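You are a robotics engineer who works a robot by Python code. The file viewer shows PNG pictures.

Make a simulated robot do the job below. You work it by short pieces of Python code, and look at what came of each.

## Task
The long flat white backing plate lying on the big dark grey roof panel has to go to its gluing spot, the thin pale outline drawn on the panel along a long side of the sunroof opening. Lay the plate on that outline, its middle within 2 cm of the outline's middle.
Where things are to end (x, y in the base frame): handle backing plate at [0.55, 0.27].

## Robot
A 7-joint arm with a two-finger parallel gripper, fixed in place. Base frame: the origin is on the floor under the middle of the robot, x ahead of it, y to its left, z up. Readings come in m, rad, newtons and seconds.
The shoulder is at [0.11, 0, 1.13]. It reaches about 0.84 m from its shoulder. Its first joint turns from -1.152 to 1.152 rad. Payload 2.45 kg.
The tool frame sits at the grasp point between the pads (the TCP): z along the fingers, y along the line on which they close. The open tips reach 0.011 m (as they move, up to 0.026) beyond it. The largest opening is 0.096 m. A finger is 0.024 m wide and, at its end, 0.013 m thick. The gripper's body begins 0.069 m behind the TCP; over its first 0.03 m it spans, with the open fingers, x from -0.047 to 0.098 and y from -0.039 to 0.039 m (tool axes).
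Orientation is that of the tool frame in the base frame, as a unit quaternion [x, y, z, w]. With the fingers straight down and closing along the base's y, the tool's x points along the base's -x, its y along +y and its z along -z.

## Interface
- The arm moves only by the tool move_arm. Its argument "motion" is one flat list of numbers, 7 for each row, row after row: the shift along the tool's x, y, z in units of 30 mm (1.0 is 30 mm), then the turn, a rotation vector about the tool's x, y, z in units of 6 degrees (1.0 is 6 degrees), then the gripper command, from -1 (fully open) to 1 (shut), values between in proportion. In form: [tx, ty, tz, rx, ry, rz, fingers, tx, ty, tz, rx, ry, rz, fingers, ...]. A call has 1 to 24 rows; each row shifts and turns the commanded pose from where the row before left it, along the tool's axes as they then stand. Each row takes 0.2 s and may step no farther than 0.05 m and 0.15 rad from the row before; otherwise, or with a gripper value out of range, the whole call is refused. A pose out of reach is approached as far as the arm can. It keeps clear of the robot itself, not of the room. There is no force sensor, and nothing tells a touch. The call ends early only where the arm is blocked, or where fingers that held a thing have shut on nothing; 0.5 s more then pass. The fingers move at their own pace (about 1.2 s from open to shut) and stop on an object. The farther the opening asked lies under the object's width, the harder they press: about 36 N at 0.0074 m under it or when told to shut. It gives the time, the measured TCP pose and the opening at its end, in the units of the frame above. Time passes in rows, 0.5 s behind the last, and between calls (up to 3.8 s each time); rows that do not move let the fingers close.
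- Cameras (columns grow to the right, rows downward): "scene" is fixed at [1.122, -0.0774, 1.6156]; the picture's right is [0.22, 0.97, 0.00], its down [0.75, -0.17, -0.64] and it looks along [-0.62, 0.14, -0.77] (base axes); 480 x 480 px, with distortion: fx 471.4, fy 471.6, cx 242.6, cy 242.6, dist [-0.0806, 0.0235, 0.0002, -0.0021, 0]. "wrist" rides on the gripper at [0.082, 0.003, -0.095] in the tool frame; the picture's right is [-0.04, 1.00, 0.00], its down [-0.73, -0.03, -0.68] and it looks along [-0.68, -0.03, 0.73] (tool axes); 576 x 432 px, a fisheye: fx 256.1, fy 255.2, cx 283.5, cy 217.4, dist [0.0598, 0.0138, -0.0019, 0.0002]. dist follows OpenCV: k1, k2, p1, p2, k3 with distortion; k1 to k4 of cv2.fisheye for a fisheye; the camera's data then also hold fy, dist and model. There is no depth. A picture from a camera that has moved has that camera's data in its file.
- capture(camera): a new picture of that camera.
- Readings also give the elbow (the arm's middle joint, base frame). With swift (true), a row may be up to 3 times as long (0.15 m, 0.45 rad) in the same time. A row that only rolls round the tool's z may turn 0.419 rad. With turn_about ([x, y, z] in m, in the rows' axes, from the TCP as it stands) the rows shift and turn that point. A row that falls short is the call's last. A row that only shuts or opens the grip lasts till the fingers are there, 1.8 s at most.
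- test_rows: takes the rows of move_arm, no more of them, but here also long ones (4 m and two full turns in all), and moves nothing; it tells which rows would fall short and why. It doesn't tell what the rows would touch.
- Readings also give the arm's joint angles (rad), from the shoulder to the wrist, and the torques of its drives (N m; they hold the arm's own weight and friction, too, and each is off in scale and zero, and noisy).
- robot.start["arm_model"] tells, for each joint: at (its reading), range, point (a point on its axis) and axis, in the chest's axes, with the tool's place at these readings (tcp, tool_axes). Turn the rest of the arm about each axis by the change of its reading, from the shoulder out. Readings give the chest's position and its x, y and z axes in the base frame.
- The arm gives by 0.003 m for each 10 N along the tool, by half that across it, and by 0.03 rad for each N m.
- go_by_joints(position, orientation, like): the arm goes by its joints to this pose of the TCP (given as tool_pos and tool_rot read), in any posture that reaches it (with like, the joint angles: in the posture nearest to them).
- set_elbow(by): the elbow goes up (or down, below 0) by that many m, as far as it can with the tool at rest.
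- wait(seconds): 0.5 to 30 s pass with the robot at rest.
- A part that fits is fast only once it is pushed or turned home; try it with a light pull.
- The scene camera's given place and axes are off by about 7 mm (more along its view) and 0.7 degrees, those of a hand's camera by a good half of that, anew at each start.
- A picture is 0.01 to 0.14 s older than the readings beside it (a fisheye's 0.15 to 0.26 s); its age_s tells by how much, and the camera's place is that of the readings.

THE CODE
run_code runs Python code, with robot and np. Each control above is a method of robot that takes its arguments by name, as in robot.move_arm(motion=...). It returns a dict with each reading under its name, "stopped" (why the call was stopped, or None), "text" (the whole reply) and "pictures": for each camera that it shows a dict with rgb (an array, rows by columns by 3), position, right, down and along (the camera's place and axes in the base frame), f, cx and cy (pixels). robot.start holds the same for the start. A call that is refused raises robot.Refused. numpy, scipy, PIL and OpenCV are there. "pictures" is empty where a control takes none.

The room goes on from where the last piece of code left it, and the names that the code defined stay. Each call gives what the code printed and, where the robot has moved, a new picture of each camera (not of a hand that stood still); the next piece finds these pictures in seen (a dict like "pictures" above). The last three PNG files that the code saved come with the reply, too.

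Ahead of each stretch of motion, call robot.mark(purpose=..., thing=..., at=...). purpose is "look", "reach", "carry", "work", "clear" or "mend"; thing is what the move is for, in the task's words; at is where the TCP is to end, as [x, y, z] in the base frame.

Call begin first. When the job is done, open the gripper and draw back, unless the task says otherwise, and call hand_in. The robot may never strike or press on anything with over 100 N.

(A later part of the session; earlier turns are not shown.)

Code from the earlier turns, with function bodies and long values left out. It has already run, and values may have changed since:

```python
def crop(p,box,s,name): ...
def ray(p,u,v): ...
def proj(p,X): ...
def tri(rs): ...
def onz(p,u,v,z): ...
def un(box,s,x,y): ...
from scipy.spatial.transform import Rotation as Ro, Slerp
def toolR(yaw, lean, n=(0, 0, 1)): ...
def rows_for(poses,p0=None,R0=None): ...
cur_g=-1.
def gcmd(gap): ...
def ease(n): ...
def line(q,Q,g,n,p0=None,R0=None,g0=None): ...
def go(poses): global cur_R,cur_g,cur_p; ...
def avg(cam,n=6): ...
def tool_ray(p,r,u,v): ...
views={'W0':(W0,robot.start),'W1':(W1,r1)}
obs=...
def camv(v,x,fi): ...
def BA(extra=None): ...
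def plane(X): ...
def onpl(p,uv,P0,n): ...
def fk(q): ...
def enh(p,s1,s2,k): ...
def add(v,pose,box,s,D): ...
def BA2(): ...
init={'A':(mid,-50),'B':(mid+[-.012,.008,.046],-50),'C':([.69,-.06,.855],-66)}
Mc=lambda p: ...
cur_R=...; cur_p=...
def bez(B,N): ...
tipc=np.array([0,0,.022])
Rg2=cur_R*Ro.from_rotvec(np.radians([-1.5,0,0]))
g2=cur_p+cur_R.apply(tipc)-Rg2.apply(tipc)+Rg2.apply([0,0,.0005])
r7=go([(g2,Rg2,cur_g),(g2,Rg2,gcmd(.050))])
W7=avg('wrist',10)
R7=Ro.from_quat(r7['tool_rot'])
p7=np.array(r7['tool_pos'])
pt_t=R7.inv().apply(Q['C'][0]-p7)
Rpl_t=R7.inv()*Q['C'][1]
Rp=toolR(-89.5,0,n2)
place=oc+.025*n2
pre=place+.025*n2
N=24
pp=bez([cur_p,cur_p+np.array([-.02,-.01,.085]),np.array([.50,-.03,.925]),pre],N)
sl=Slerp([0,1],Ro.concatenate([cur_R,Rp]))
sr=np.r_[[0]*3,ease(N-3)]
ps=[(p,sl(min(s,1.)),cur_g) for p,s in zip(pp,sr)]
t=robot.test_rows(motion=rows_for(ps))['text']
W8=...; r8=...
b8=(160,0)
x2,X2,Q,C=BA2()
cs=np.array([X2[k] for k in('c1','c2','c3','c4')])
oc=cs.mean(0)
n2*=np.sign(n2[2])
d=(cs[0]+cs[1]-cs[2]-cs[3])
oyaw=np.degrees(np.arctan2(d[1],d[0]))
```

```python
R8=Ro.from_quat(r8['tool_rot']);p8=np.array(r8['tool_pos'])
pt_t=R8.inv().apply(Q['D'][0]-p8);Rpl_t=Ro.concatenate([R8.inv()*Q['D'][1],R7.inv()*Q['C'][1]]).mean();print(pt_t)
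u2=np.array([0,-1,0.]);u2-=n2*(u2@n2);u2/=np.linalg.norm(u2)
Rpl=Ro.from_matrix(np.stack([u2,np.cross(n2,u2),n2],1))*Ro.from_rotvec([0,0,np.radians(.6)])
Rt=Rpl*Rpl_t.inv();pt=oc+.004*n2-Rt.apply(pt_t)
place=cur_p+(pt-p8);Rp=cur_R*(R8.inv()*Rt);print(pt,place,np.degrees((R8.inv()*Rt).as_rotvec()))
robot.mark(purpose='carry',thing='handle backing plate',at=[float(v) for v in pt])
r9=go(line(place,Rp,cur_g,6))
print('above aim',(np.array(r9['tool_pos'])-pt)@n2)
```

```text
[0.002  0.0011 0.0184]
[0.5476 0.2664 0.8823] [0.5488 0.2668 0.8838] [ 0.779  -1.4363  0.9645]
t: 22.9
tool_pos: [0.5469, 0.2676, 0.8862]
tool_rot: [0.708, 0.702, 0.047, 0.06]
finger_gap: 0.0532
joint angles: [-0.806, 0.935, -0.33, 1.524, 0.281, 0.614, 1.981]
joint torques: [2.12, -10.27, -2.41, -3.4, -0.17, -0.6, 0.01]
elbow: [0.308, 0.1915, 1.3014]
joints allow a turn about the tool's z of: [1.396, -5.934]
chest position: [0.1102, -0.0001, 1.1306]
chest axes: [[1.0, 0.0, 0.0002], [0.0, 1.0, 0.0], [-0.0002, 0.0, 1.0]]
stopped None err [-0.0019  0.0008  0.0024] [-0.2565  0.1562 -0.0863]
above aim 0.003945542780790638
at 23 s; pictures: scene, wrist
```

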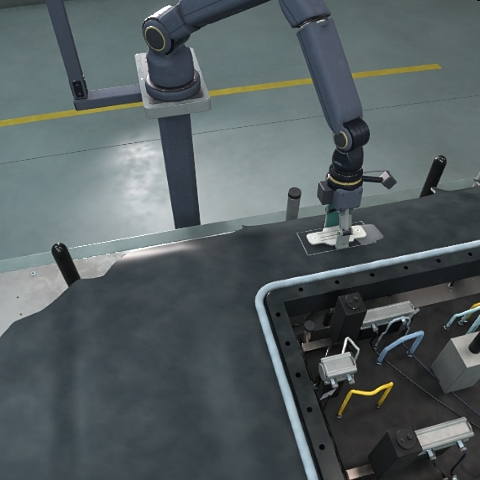

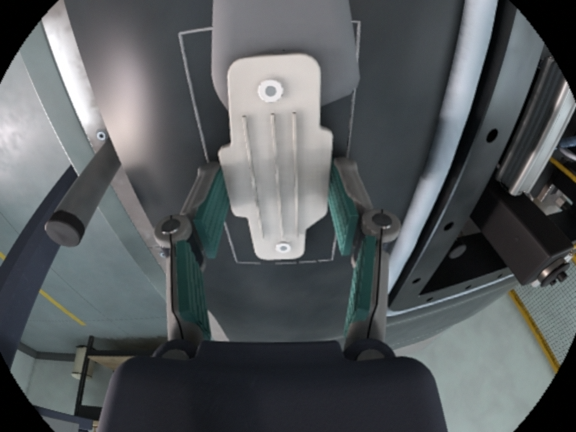

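```python
up=cur_p+.13*n2
robot.mark(purpose='clear',thing='handle backing plate',at=[float(v) for v in up])
p_rel=cur_p+.002*n2
r10=go([(p_rel,cur_R,gcmd(.07)),(p_rel,cur_R,gcmd(.074))]+line(up,cur_R,-1.,7,p0=p_rel,g0=gcmd(.074)))
W10=avg('wrist',8);S10=avg('scene',8)
crop(W10,(200,0,360,200),5,'a.png')
crop(S10,(280,190,410,290),8,'b.png')
```

```text
t: 25.5
tool_pos: [0.5286, 0.2666, 1.0119]
tool_rot: [0.708, 0.703, 0.046, 0.06]
finger_gap: 0.0944
joint angles: [-0.895, 0.665, -0.417, 1.555, 0.208, 0.857, 2.025]
joint torques: [-0.3, -11.96, -1.93, -5.35, -0.14, 0.0, 0.06]
elbow: [0.2538, 0.1655, 1.3685]
joints allow a turn about the tool's z of: [1.047, -5.934]
chest position: [0.1104, -0.0001, 1.1306]
chest axes: [[1.0, 0.0, 0.0], [0.0, 1.0, 0.0], [0.0, 0.0, 1.0]]
stopped None err [-0.0008 -0.0008 -0.0004] [-0.1709  0.0817 -0.1742]
at 26 s; pictures: scene, wrist, a.png, b.png
```

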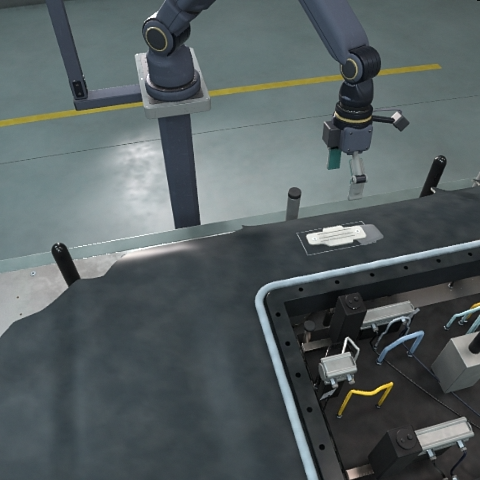

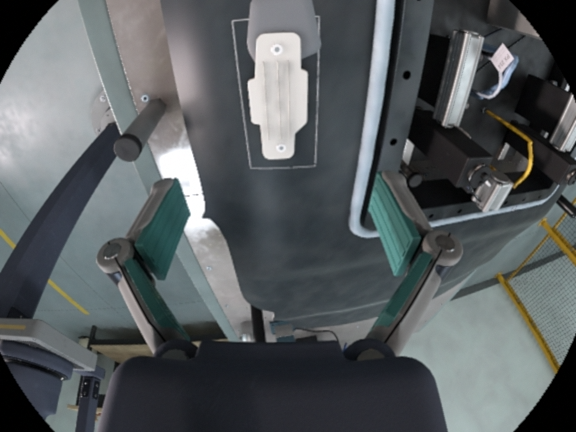

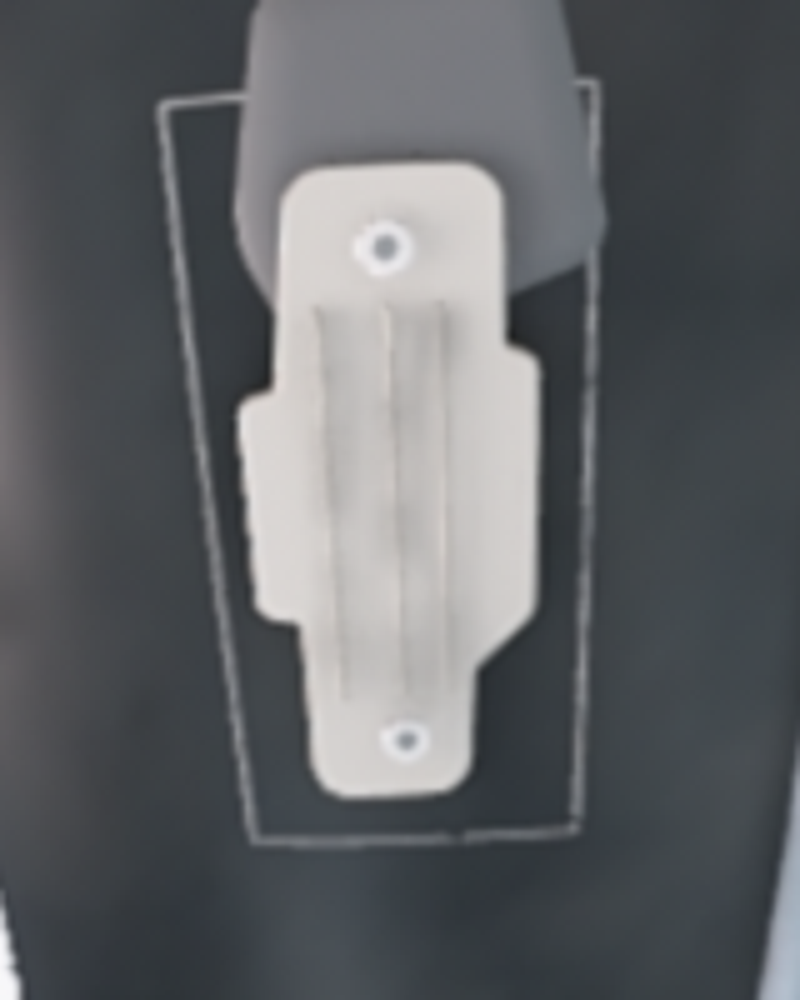

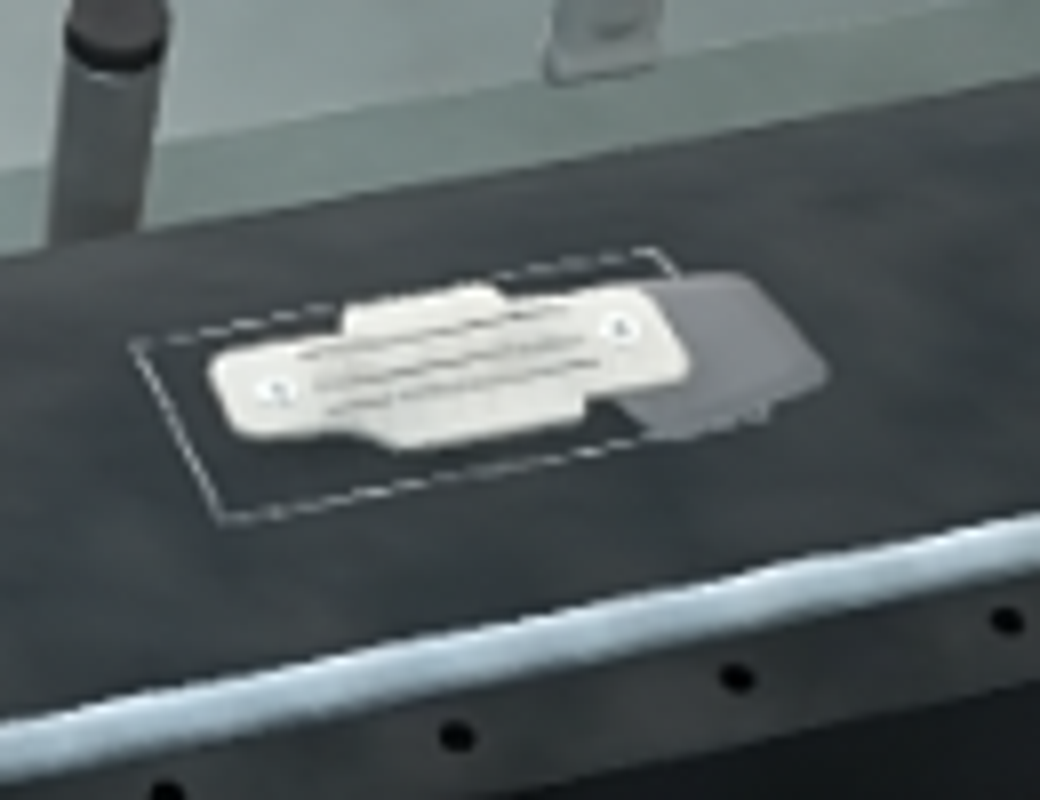

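```python
views['W10']=(W10,r10);xx=np.r_[x2[:15],np.zeros(7)];c10=camv('W10',xx,{'W10':15})
h=[tri([ray(C['S'],*un((280,190),8,*a)),ray(c10,*un((200,0),5,*b))])[0] for a,b in [((621,327),(385,247)),((278,391),(406,740))]]
m=(h[0]+h[1])/2-.004*n2;print('plate',m,'outline',oc,'offset',np.linalg.norm((m-oc)[:2]))
robot.wait(seconds=1.5)
W11=avg('wrist',4)
def cen(p):
    k=p['rgb'][28:163,245:312].mean(2)>170;return np.argwhere(k).mean(0)
print(cen(W10),cen(W11))
```

```text
plate [0.5526 0.2665 0.866 ] outline [0.5522 0.2681 0.8603] offset 0.001612381580459776
[64.6851 33.0429] [64.3675 33.1556]
at 27 s; pictures: scene, wrist
```

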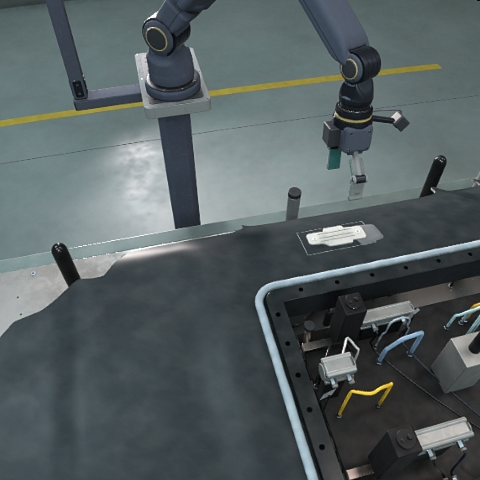

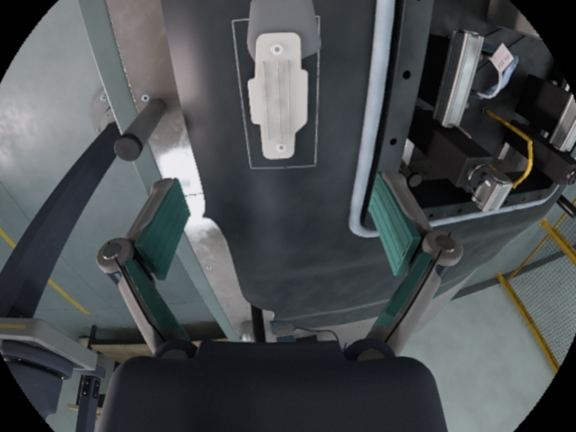

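Request:
hand_in()

```text
Handed in.
```

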